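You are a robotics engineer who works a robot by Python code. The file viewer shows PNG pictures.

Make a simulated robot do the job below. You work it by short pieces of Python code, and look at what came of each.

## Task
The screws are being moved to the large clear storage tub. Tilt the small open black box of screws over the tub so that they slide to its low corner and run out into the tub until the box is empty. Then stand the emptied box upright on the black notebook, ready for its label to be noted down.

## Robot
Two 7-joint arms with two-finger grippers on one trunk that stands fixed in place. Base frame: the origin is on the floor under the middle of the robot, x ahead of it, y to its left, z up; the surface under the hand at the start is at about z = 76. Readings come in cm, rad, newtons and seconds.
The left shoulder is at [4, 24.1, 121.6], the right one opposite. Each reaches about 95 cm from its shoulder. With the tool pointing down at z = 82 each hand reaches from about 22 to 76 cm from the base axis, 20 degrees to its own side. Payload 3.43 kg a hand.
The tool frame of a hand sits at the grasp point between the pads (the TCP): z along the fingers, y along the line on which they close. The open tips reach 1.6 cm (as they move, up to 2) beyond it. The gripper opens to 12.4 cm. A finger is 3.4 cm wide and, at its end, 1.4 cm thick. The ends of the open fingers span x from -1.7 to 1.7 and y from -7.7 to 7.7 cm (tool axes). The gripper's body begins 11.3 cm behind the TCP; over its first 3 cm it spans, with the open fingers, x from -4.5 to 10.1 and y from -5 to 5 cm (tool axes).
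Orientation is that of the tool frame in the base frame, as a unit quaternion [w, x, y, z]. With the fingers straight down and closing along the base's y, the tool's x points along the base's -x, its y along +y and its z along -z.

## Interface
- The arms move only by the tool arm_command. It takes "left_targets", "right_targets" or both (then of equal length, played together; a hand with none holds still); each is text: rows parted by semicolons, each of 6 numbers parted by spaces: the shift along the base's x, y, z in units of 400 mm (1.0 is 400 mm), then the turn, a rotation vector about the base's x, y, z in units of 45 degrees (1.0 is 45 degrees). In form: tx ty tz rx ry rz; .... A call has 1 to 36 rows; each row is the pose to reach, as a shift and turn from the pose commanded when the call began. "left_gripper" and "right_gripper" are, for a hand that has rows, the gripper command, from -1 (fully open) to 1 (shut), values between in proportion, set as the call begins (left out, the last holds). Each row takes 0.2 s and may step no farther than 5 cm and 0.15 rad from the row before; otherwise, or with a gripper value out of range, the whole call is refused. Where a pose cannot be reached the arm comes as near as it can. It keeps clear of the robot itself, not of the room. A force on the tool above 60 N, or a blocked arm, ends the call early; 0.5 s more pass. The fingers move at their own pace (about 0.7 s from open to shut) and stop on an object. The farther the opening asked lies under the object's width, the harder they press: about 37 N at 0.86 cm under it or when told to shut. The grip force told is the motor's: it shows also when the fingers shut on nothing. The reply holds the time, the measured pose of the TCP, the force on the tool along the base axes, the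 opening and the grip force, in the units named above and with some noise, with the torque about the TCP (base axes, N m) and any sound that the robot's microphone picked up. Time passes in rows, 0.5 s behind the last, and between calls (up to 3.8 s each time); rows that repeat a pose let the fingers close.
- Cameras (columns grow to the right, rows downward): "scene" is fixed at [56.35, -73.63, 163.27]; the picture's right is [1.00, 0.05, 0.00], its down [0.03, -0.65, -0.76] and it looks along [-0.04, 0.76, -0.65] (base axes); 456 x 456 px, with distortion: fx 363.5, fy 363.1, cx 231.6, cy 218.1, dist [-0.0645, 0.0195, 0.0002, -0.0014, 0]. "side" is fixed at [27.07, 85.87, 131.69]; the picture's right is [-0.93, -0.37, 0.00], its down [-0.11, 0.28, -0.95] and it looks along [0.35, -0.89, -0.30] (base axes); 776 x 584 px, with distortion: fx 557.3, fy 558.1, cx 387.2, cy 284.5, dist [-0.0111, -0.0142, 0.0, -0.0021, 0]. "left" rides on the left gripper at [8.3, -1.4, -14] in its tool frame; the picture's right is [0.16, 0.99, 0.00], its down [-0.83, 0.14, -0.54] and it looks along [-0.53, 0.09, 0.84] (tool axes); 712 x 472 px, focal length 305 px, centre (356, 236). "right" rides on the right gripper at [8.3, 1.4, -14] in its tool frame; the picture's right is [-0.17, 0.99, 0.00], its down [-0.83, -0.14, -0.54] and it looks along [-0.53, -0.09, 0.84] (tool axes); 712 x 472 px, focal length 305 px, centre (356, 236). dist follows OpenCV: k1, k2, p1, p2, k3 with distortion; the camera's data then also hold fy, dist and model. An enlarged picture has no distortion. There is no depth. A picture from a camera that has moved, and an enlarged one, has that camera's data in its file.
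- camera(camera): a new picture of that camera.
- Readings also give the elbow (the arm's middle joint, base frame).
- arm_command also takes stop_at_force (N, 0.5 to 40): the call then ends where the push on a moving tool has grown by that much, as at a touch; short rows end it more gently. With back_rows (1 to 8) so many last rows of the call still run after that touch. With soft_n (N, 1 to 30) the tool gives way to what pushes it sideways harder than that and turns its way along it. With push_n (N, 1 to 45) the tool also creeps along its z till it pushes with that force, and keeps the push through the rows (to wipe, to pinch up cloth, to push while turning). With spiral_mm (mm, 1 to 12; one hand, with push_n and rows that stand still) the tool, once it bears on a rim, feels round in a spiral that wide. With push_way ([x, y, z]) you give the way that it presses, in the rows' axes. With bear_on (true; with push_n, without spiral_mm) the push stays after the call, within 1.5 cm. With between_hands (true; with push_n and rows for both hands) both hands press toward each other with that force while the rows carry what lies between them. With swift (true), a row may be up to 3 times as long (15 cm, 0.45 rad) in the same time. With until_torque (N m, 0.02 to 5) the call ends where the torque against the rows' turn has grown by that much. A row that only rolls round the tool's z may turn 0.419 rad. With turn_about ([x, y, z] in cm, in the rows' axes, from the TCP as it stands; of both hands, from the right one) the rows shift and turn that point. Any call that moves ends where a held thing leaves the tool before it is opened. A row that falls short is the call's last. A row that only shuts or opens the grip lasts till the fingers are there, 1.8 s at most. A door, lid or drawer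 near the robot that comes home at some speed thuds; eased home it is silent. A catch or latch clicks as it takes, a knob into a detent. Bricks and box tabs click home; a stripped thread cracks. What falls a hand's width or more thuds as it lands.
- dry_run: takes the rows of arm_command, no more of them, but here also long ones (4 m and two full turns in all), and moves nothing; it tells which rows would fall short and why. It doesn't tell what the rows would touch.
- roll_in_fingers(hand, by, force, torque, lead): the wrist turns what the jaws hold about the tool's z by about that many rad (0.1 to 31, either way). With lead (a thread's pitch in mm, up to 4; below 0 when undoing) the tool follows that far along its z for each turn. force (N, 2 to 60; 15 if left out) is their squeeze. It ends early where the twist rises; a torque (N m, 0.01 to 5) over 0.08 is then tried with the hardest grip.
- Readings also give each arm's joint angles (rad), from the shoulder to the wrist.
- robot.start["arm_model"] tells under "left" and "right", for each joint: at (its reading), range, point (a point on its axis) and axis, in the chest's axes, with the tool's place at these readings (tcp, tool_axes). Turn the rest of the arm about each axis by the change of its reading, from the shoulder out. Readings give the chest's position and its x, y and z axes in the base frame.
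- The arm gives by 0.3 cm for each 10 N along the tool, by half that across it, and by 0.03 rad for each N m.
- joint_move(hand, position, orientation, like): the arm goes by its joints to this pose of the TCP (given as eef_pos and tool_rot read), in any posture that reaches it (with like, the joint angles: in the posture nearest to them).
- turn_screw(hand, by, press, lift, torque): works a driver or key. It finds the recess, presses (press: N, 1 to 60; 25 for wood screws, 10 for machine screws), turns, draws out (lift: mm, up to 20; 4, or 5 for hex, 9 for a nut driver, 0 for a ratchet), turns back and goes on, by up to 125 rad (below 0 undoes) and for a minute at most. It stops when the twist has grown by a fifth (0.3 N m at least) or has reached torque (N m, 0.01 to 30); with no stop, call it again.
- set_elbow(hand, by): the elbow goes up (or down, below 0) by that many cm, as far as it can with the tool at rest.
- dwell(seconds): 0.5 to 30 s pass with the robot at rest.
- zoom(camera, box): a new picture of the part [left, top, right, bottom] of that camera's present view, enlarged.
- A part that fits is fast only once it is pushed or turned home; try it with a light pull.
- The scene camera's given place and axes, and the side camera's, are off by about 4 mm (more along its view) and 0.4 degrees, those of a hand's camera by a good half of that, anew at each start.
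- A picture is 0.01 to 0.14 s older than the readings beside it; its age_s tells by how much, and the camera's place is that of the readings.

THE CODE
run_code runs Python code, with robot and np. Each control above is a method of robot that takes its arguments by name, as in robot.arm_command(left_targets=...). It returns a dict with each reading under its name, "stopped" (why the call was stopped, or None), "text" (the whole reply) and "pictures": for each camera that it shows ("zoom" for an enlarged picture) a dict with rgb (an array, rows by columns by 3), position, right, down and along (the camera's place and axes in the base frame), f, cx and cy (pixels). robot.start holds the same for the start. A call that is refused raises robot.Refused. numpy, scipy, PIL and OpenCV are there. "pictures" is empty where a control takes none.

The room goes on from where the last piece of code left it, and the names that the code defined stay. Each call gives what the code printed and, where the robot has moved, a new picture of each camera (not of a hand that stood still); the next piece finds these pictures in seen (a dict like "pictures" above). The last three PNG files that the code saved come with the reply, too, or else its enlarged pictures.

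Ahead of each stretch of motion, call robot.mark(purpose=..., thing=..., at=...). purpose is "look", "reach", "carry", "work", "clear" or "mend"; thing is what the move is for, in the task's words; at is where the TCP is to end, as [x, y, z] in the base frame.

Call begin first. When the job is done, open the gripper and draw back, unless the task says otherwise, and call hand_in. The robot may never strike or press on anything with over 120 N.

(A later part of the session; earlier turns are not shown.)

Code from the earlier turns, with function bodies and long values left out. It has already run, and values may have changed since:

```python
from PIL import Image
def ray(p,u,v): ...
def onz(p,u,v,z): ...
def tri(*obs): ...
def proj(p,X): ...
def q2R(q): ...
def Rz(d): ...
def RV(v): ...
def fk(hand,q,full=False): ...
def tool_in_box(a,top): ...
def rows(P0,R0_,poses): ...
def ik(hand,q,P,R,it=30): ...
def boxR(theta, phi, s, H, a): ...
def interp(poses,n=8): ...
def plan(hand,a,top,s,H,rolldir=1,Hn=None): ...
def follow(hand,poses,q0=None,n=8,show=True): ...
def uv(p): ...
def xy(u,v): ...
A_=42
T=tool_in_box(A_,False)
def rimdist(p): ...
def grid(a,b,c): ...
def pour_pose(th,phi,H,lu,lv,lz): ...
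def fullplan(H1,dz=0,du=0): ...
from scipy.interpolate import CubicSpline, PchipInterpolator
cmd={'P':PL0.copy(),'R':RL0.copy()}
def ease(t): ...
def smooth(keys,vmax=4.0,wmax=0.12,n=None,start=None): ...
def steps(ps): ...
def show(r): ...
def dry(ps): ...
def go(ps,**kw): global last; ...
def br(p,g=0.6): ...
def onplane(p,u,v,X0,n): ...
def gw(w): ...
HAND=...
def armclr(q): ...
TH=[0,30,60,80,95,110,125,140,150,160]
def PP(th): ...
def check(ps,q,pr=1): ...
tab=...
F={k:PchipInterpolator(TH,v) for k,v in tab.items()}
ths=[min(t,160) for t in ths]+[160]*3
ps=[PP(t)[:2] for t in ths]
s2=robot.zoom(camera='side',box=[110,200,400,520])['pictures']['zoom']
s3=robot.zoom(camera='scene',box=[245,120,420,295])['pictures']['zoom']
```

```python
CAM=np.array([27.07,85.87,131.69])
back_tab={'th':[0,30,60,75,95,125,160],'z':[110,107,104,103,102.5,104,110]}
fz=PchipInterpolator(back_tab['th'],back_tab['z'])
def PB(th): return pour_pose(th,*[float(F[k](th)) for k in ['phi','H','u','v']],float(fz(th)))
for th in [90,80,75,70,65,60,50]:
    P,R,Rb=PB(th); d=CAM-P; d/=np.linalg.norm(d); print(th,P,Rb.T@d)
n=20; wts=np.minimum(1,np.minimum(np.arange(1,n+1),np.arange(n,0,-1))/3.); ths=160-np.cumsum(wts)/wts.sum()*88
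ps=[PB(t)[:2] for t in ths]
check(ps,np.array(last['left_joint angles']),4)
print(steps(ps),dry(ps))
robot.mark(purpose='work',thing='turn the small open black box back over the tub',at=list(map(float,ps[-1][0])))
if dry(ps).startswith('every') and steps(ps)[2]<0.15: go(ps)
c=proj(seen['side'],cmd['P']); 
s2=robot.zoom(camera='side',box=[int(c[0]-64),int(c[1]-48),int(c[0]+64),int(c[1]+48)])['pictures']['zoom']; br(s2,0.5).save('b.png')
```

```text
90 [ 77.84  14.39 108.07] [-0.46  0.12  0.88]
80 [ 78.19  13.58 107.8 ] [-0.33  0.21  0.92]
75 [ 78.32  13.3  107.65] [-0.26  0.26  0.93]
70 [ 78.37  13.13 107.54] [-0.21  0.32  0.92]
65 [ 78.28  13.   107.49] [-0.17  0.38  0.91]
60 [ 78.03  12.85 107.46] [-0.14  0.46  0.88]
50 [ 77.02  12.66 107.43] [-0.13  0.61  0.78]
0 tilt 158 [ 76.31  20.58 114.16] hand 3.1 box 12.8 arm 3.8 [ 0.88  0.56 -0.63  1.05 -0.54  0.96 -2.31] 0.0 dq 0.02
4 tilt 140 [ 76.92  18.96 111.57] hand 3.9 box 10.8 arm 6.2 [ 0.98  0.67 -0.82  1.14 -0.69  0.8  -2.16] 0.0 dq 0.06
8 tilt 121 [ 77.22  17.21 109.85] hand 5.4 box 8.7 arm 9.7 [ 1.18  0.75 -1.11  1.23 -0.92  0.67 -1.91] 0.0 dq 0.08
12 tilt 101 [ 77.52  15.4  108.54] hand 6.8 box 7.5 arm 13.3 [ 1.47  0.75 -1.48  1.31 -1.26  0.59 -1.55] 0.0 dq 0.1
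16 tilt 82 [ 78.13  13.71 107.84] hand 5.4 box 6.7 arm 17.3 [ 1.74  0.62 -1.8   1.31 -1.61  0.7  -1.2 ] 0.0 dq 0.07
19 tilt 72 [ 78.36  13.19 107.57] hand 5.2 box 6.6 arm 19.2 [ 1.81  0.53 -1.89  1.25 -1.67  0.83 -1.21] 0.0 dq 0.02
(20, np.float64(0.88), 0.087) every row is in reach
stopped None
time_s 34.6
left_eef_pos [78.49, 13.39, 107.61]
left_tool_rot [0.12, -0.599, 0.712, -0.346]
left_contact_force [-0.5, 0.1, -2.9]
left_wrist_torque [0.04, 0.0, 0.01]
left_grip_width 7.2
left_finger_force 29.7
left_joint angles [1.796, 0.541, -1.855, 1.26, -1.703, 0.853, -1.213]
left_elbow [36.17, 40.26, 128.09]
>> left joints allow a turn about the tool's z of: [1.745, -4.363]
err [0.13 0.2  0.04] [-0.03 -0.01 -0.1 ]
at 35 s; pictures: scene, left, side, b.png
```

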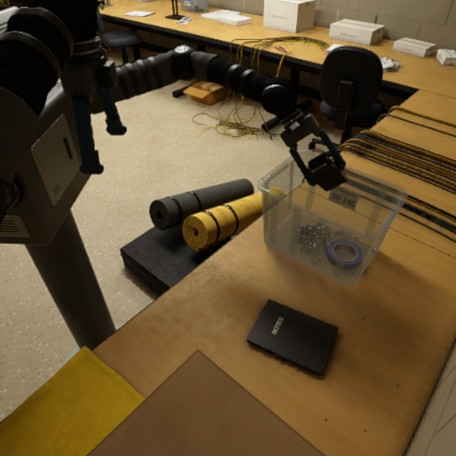

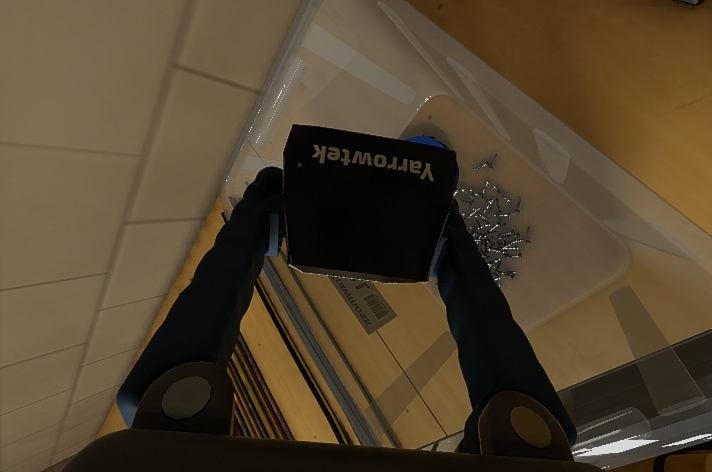

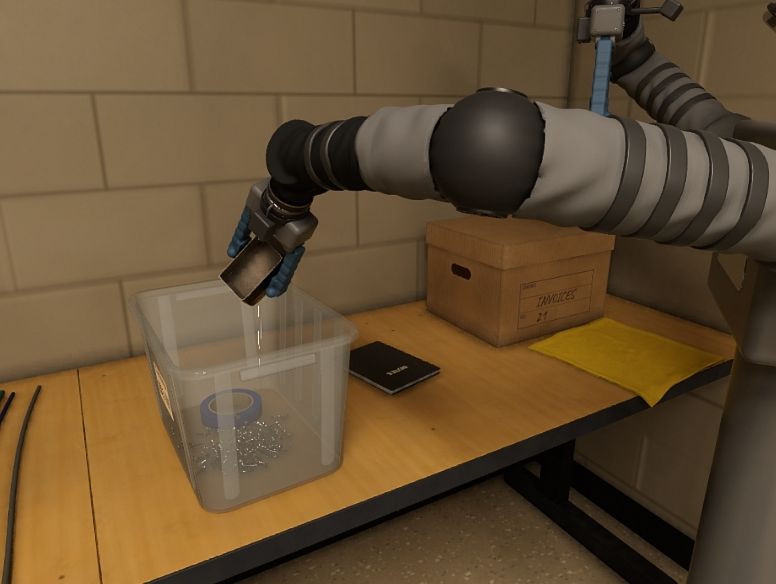

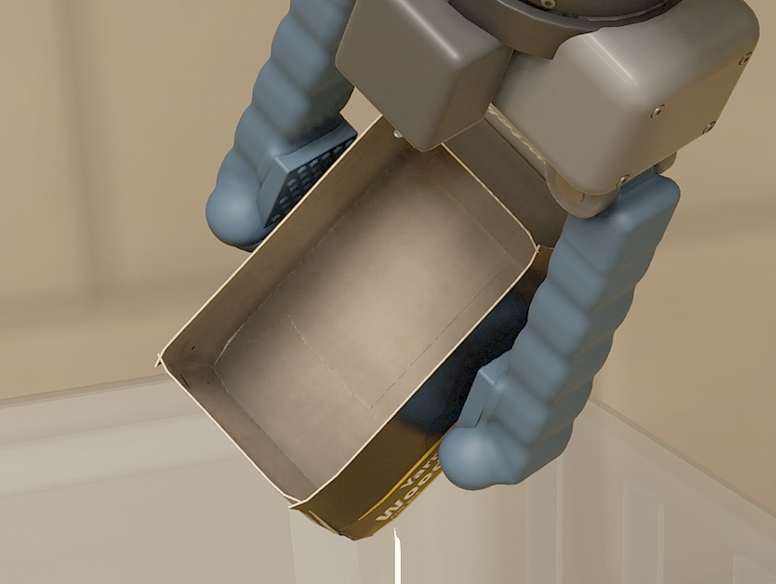

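```python
Rn=Rz(-25)@T
NB=np.array([69.95,-19.64]); e1n=Rz(-25)[:,0]
PN=np.r_[NB-0.4*e1n[:2],79.85]
keys=[(np.array([76,9.5,108.3]),boxR(42,42,1,-19,A_)@T),(np.array([72,1,107.8]),boxR(12,42,1,-16,A_)@T),(np.array([70,-10,102.]),Rz(-20)@T),(np.array([69.6,-17.8,91.]),Rz(-24)@T),(PN+[0,0,1.6],Rn)]
ps=smooth(keys,vmax=3.2,wmax=0.115)
check(ps,np.array(last['left_joint angles']),2)
print(steps(ps),dry(ps),dry(ps+[(PN-[0,0,.6],Rn)]))
```

```text
0 tilt 71 [ 78.28  13.1  107.62] hand 5.2 box 6.6 arm 19.4 [ 1.8   0.53 -1.86  1.25 -1.7   0.87 -1.24] 0.0 dq 0.03
2 tilt 65 [ 77.86  12.54 107.85] hand 5.2 box 6.3 arm 20.6 [ 1.83  0.49 -1.88  1.22 -1.68  0.94 -1.4 ] 0.0 dq 0.09
4 tilt 55 [ 77.11  11.39 108.14] hand 5.1 box 6.0 arm 22.3 [ 1.87  0.42 -1.93  1.17 -1.67  1.05 -1.62] 0.0 dq 0.11
6 tilt 45 [ 76.28   9.99 108.29] hand 5.0 box 5.6 arm 23.1 [ 1.91  0.35 -1.97  1.15 -1.68  1.13 -1.8 ] 0.0 dq 0.09
8 tilt 36 [ 75.36   8.41 108.29] hand 4.9 box 5.1 arm 23.3 [ 1.94  0.31 -2.01  1.18 -1.72  1.14 -1.95] 0.0 dq 0.07
10 tilt 28 [ 74.31   6.57 108.21] hand 4.7 box 4.6 arm 22.9 [ 1.96  0.29 -2.04  1.26 -1.77  1.11 -2.06] 0.0 dq 0.05
12 tilt 21 [ 73.21   4.29 108.06] hand 4.5 box 4.1 arm 22.5 [ 1.98  0.28 -2.06  1.35 -1.84  1.04 -2.12] 0.0 dq 0.05
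14 tilt 13 [ 72.13   1.41 107.83] hand 4.6 box 3.8 arm 22.0 [ 2.    0.26 -2.08  1.44 -1.94  0.96 -2.12] 0.0 dq 0.06
16 tilt 6 [ 70.96  -3.5  106.13] hand 4.7 box 4.1 arm 21.0 [ 1.99  0.19 -2.11  1.49 -2.12  0.89 -2.02] 0.0 dq 0.1
18 tilt 0 [ 70.04  -9.51 102.39] hand 8.0 box 8.4 arm 20.1 [ 1.92  0.06 -2.14  1.46 -2.3   0.85 -1.89] 0.0 dq 0.09
20 tilt 1 [ 69.75 -13.96  97.9 ] hand 11.4 box 12.4 arm 19.1 [ 1.82 -0.05 -2.15  1.35 -2.39  0.82 -1.85] 0.0 dq 0.06
22 tilt 0 [ 69.61 -17.35  92.29] hand 14.3 box 15.4 arm 17.5 [ 1.69 -0.14 -2.17  1.21 -2.43  0.78 -1.84] 0.0 dq 0.08
24 tilt 0 [ 69.59 -18.96  86.34] hand 15.6 box 16.7 arm 15.7 [ 1.55 -0.21 -2.2   1.06 -2.48  0.72 -1.82] 0.0 dq 0.08
26 tilt 0 [ 69.59 -19.45  82.29] hand 16.0 box 17.2 arm 15.0 [ 1.46 -0.24 -2.22  0.95 -2.52  0.67 -1.81] 0.0 dq 0.05
27 tilt 0 [ 69.59 -19.47  81.45] hand 16.1 box 17.2 arm 14.9 [ 1.44 -0.25 -2.22  0.92 -2.52  0.66 -1.8 ] 0.0 dq 0.02
(28, np.float64(3.69), 0.119) every row is in reach every row is in reach
at 35 s; pictures: scene, side
```

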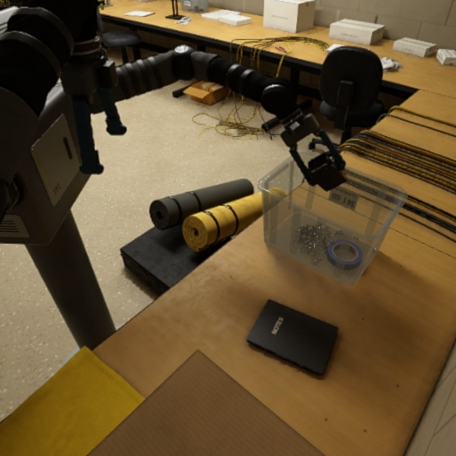

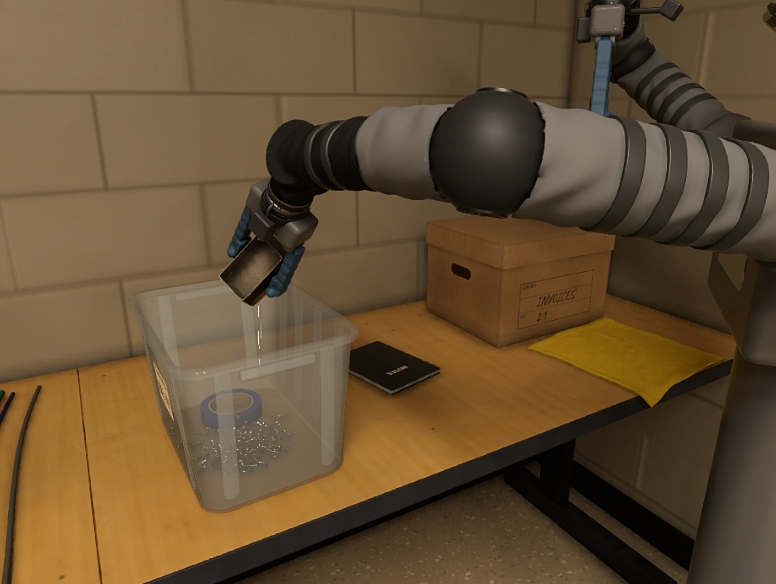

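```python
robot.mark(purpose='carry',thing='emptied black box, onto the black notebook',at=list(map(float,PN)))
go(ps)
c=proj(seen['scene'],cmd['P'])
s3=robot.zoom(camera='scene',box=[int(c[0]-38),int(c[1]-38),int(c[0]+38),int(c[1]+38)])['pictures']['zoom']; br(s3,0.45).resize((912,912),Image.BICUBIC).save('c.png')
c=proj(seen['side'],cmd['P'])
s2=robot.zoom(camera='side',box=[int(c[0]-64),int(c[1]-48),int(c[0]+64),int(c[1]+48)])['pictures']['zoom']; br(s2,0.5).save('b.png')
```

```text
stopped None
time_s 40.7
left_eef_pos [69.62, -19.44, 81.34]
left_tool_rot [0.395, 0.197, 0.893, -0.088]
left_contact_force [0.0, -0.6, -3.3]
left_wrist_torque [0.04, 0.02, -0.05]
left_grip_width 7.2
left_finger_force 29.0
left_joint angles [1.44, -0.25, -2.231, 0.927, -2.515, 0.661, -1.799]
left_elbow [38.26, 12.86, 115.22]
>> left joints allow a turn about the tool's z of: [1.396, -5.236]
err [ 0.03  0.03 -0.11] [0.03 0.27 0.08]
at 41 s; pictures: scene, left, side, c.png, b.png
```

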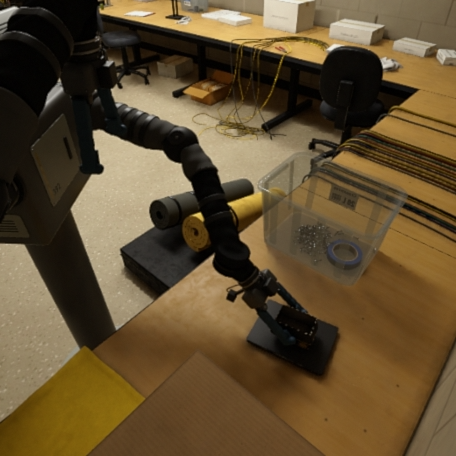

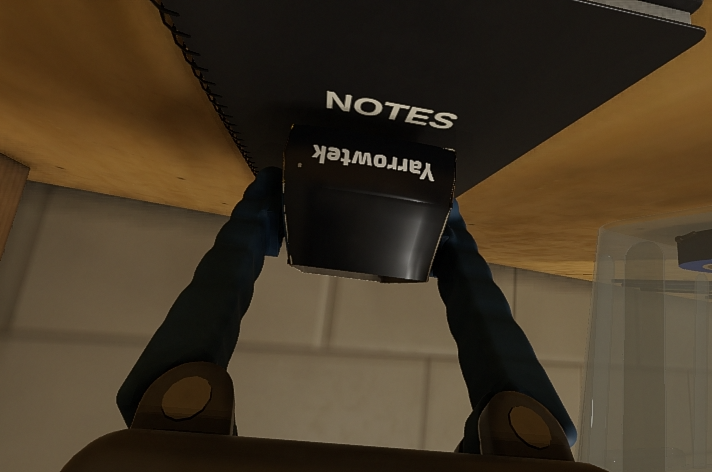

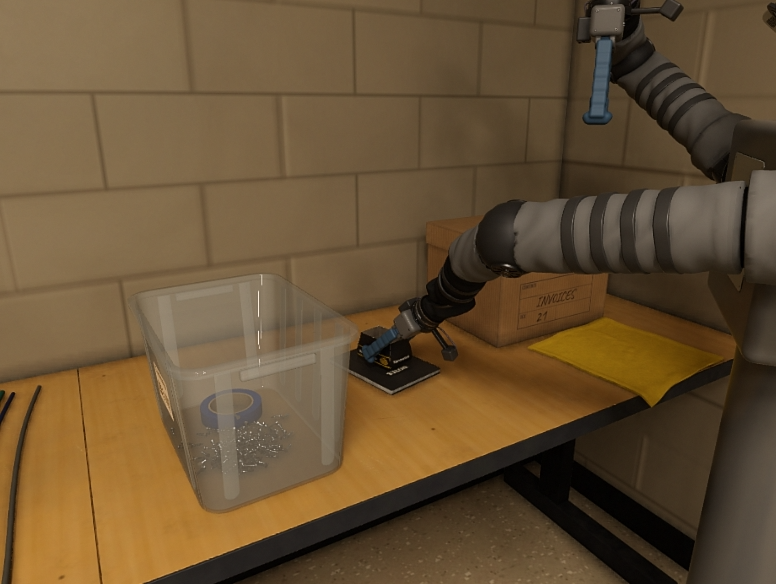

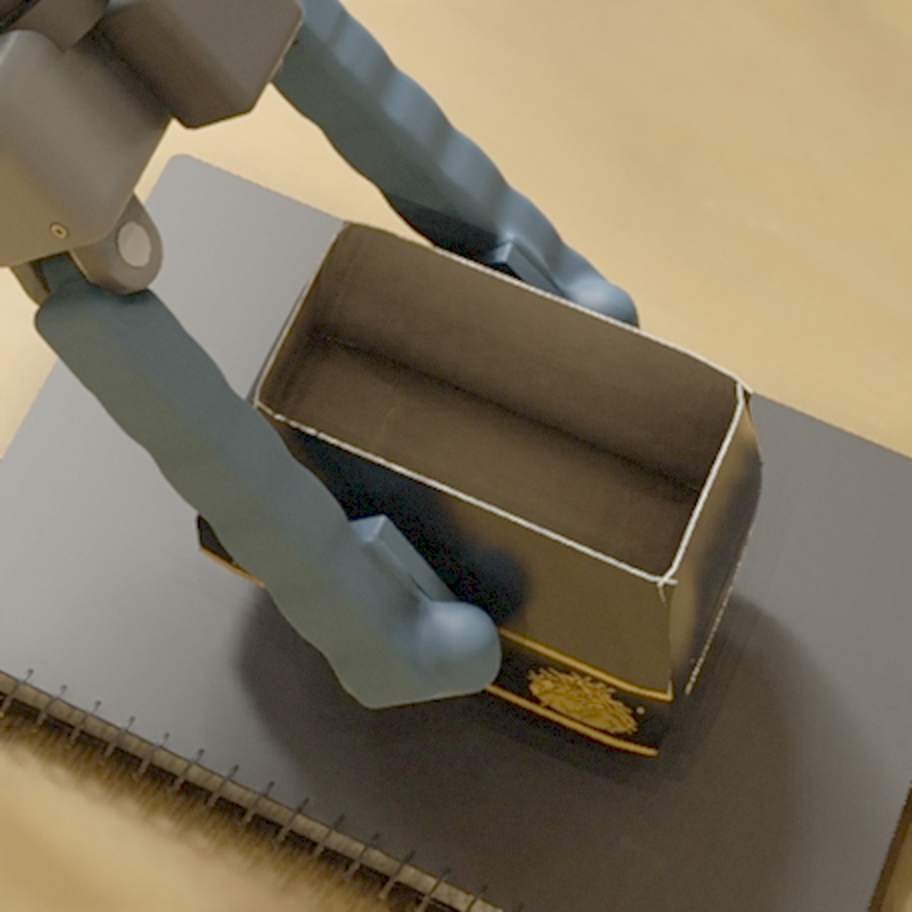

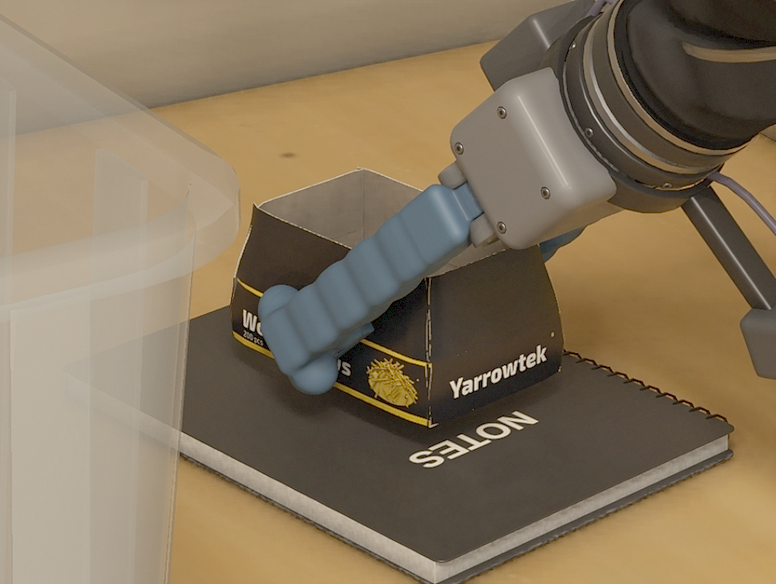

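```python
zs=[81.1,80.75,80.45,80.2,80.0,79.85,79.72,79.6]
ps=[(np.r_[PN[:2],z],Rn) for z in zs]
go(ps,stop_at_force=3.5)
```

```text
stopped stopped in row 7 (left hand): the force on the tool changed by as much as was asked; the commanded pose now lies on the row's line, as far along as the tool got
time_s 42.6
left_eef_pos [69.61, -19.31, 79.95]
left_tool_rot [0.398, 0.197, 0.892, -0.086]
left_contact_force [0.3, 0.9, -2.8]
left_wrist_torque [0.04, 0.01, 0.03]
left_grip_width 7.2
left_finger_force 29.8
left_joint angles [1.379, -0.239, -2.175, 0.892, -2.58, 0.675, -1.84]
left_elbow [37.94, 12.96, 113.09]
>> left joints allow a turn about the tool's z of: [1.396, -5.236]
>> stopped in row 7 (left hand): the force on the tool changed by as much as was asked; the commanded pose now lies on the row's line, as far along as the tool got
err [0.02 0.16 0.35] [ 0.16 -0.13  0.18]
at 43 s; pictures: scene, left, side
```

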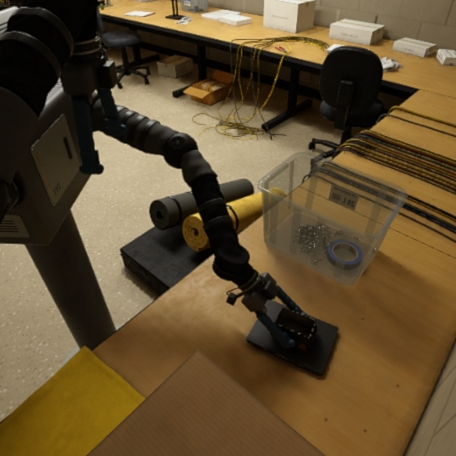

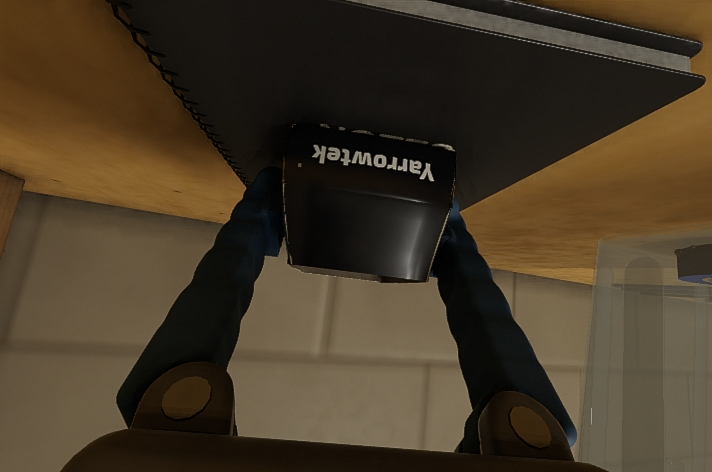

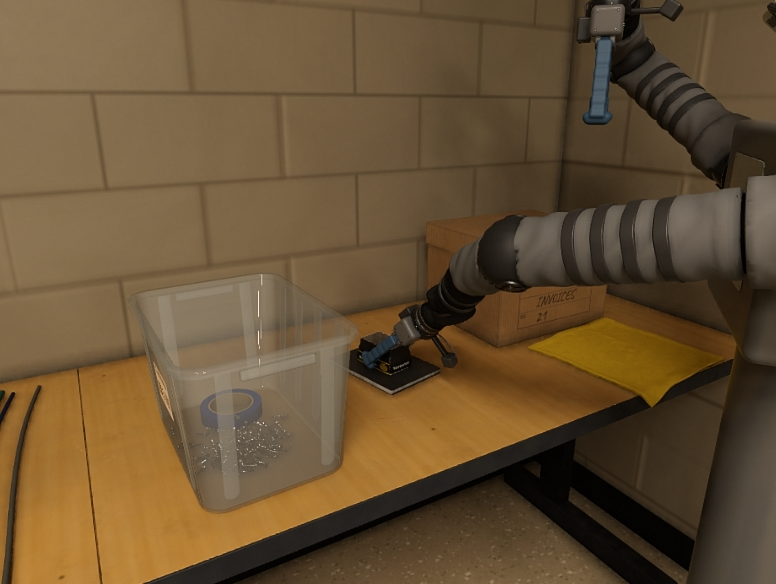

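```python
P0=cmd['P'].copy(); R0c=cmd['R'].copy()
up=P0-e1n*4+[0,0,8]
end=np.array([54.,-7.,103.])
robot.mark(purpose='clear',thing='emptied black box on the black notebook',at=list(map(float,end)))
ps=[(P0,R0c)]*3+smooth([(up,R0c)],vmax=2.5)
print(steps(ps),dry(ps))
r=go(ps,left_gripper=gw(10.5))
if not r['stopped']:
    ps=smooth([(end,Rz(-18)@tool_in_box(48,False))],vmax=4)
    print(steps(ps),dry(ps),min(rimdist(P+(HAND*[1,1.45,1])@R.T).min() for P,R in ps))
    if dry(ps).startswith('every'): go(ps,left_gripper=-1)
s3=robot.zoom(camera='scene',box=[238,280,348,390])['pictures']['zoom']; br(s3,0.5).resize((912,912),Image.BICUBIC).save('c.png')
s2=robot.zoom(camera='side',box=[325,310,455,410])['pictures']['zoom']; br(s2,0.55).save('b.png')
s4=robot.zoom(camera='side',box=[60,260,520,584])['pictures']['zoom']; br(s4,0.7).save('a.png')
```

```text
(10, np.float64(2.24), 0.0) every row is in reach
stopped None
time_s 45.5
left_eef_pos [65.94, -17.6, 88.04]
left_tool_rot [0.398, 0.197, 0.892, -0.086]
left_contact_force [0.2, 0.0, -0.6]
left_wrist_torque [-0.04, 0.01, -0.02]
left_grip_width 10.51
left_finger_force 0.1
left_joint angles [1.609, -0.115, -2.149, 1.307, -2.642, 0.871, -1.742]
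left_elbow [40.39, 17.6, 121.16]
>> left joints allow a turn about the tool's z of: [1.745, -5.061]
err [-0.04  0.02  0.09] [-0.  0.  0.]
(9, np.float64(3.66), 0.027) every row is in reach 12.91661976407506
stopped None
time_s 47.8
left_eef_pos [54.06, -7.09, 103.15]
left_tool_rot [0.354, 0.148, 0.922, -0.058]
left_contact_force [-0.2, 0.6, 0.7]
left_wrist_torque [0.01, 0.01, 0.0]
left_grip_width 12.41
left_finger_force 0.0
left_joint angles [2.054, 0.169, -2.056, 2.004, -2.442, 1.194, -1.693]
left_elbow [37.17, 27.77, 137.22]
>> left joints allow a turn about the tool's z of: [1.92, -5.236]
err [ 0.06 -0.09  0.15] [-0.13  0.01 -0.29]
at 48 s; pictures: scene, left, side, c.png, b.png, a.png
```

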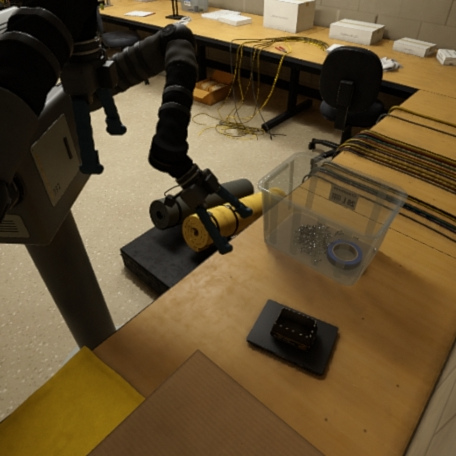

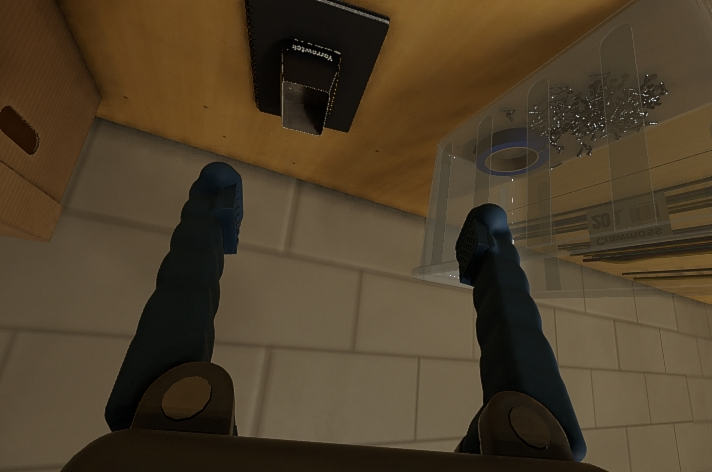

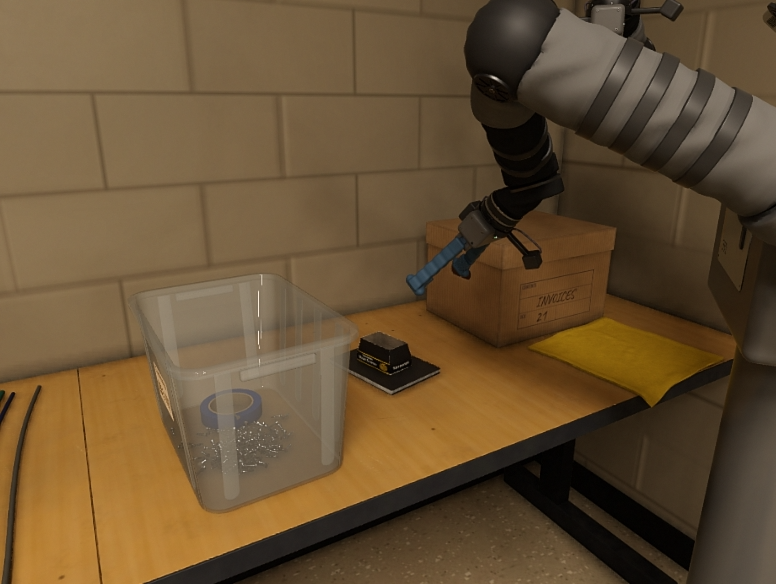

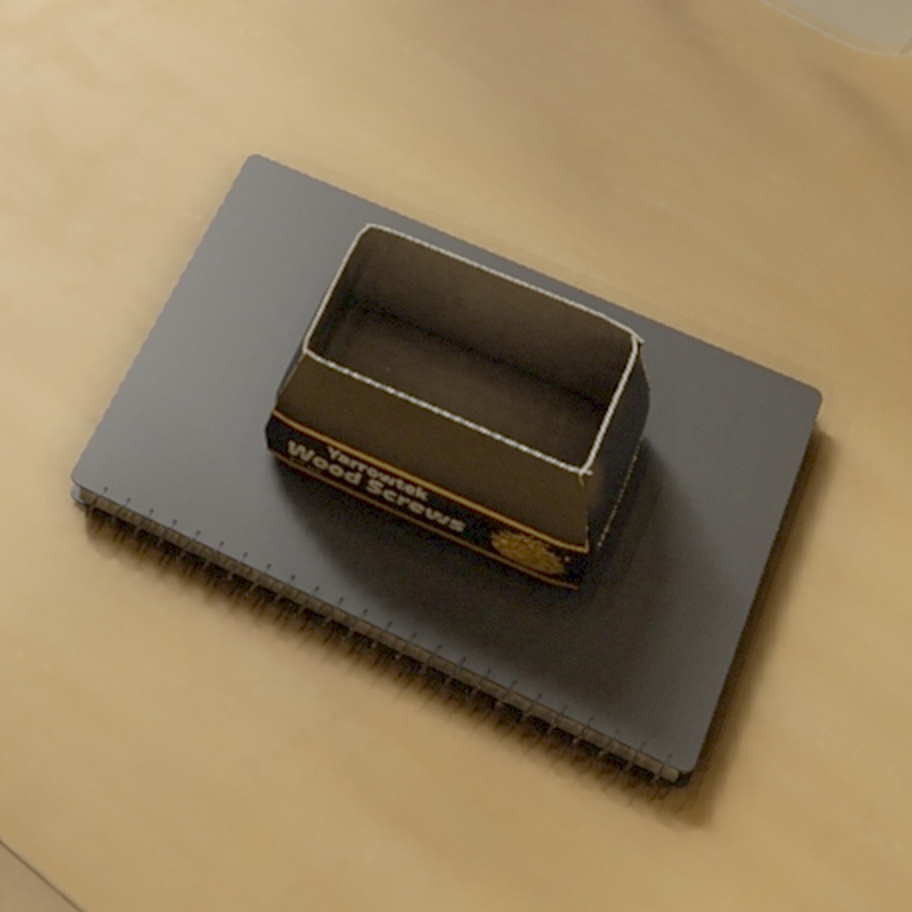

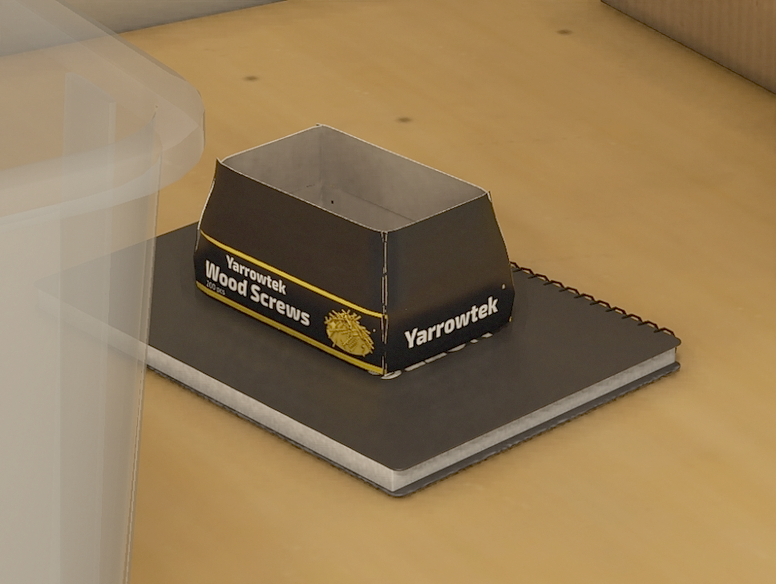

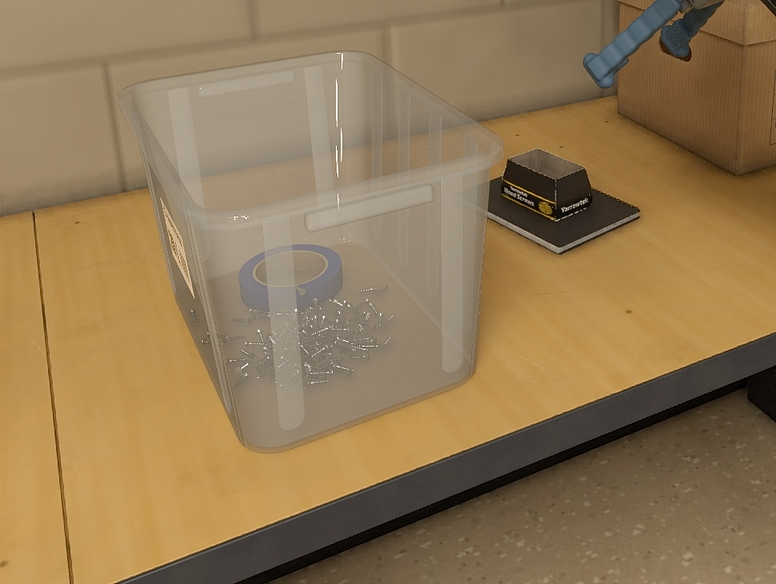

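```python
for u_,v_ in [(192,315),(207,340),(375,289),(318,381)]: print(uv(onz(s4,u_,v_,76.6)))
print('floor corners',[uv(onz(s4,a,b,76.1)) for a,b in [(255,452),(472,378),(180,310)]])
z=robot.zoom(camera='left',box=[255,25,375,145])['pictures']['zoom']; br(z,0.45).save('a.png')
z=robot.zoom(camera='scene',box=[235,160,425,320])['pictures']['zoom']; br(z,0.7).resize((912,912),Image.BICUBIC).save('c.png')
z=robot.zoom(camera='right',box=[330,170,660,400])['pictures']['zoom']; br(z,0.55).save('b.png')
```

```text
[ 8.75 10.34]
[ 3.1  10.09]
[ 3.24 -8.24]
[-9.57  2.76]
floor corners [array([-15.58,  10.44]), array([-16.41, -10.18]), array([11.34, 11.09])]
at 48 s; pictures: a.png, c.png, b.png
```

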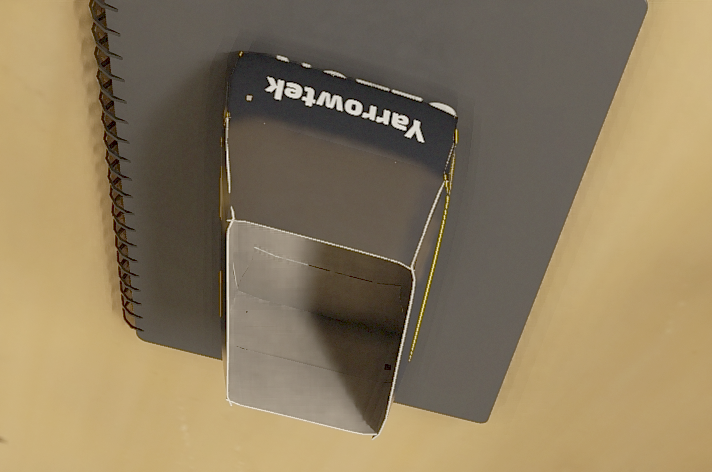

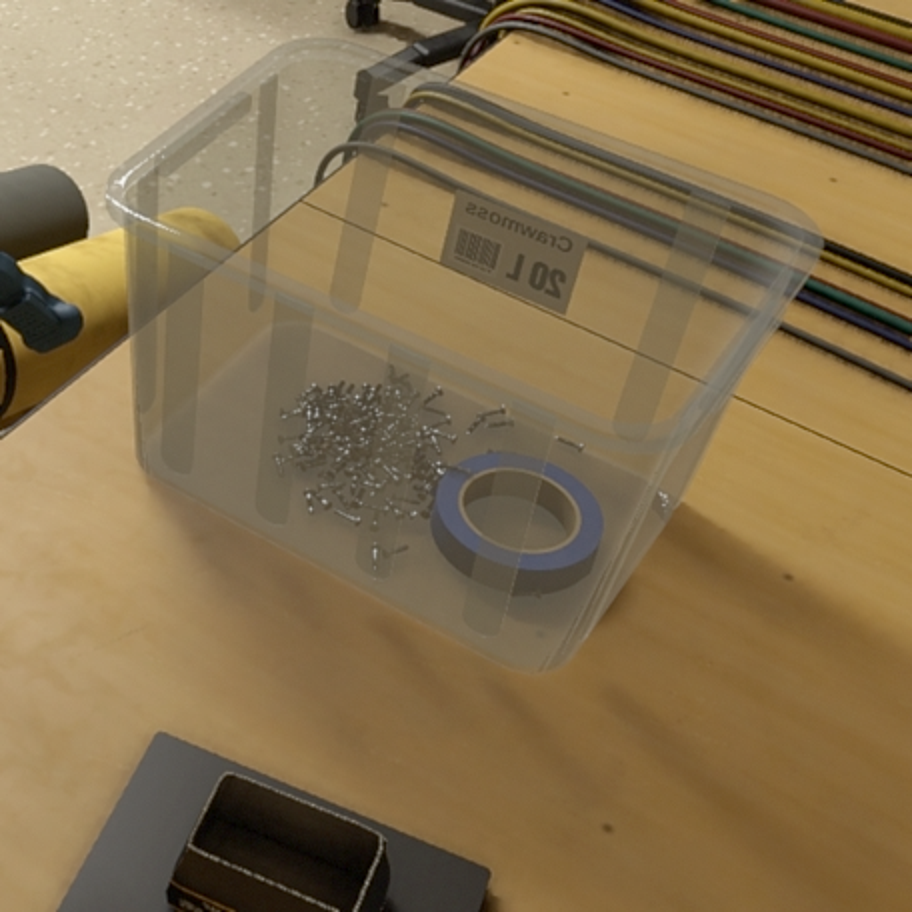

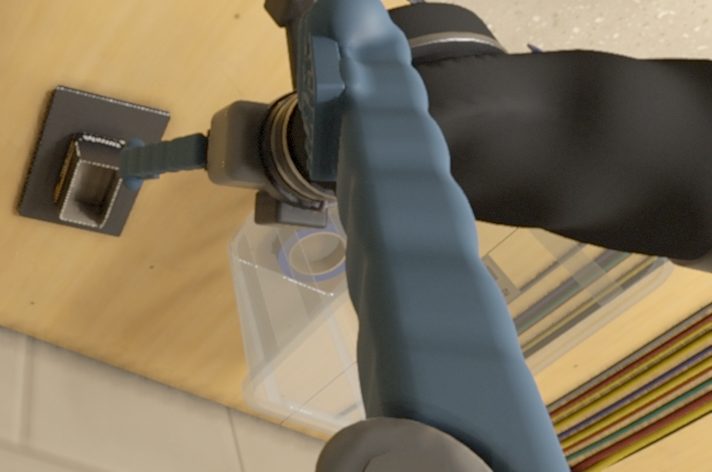

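Request:
hand_in()

```text
Handed in.
```

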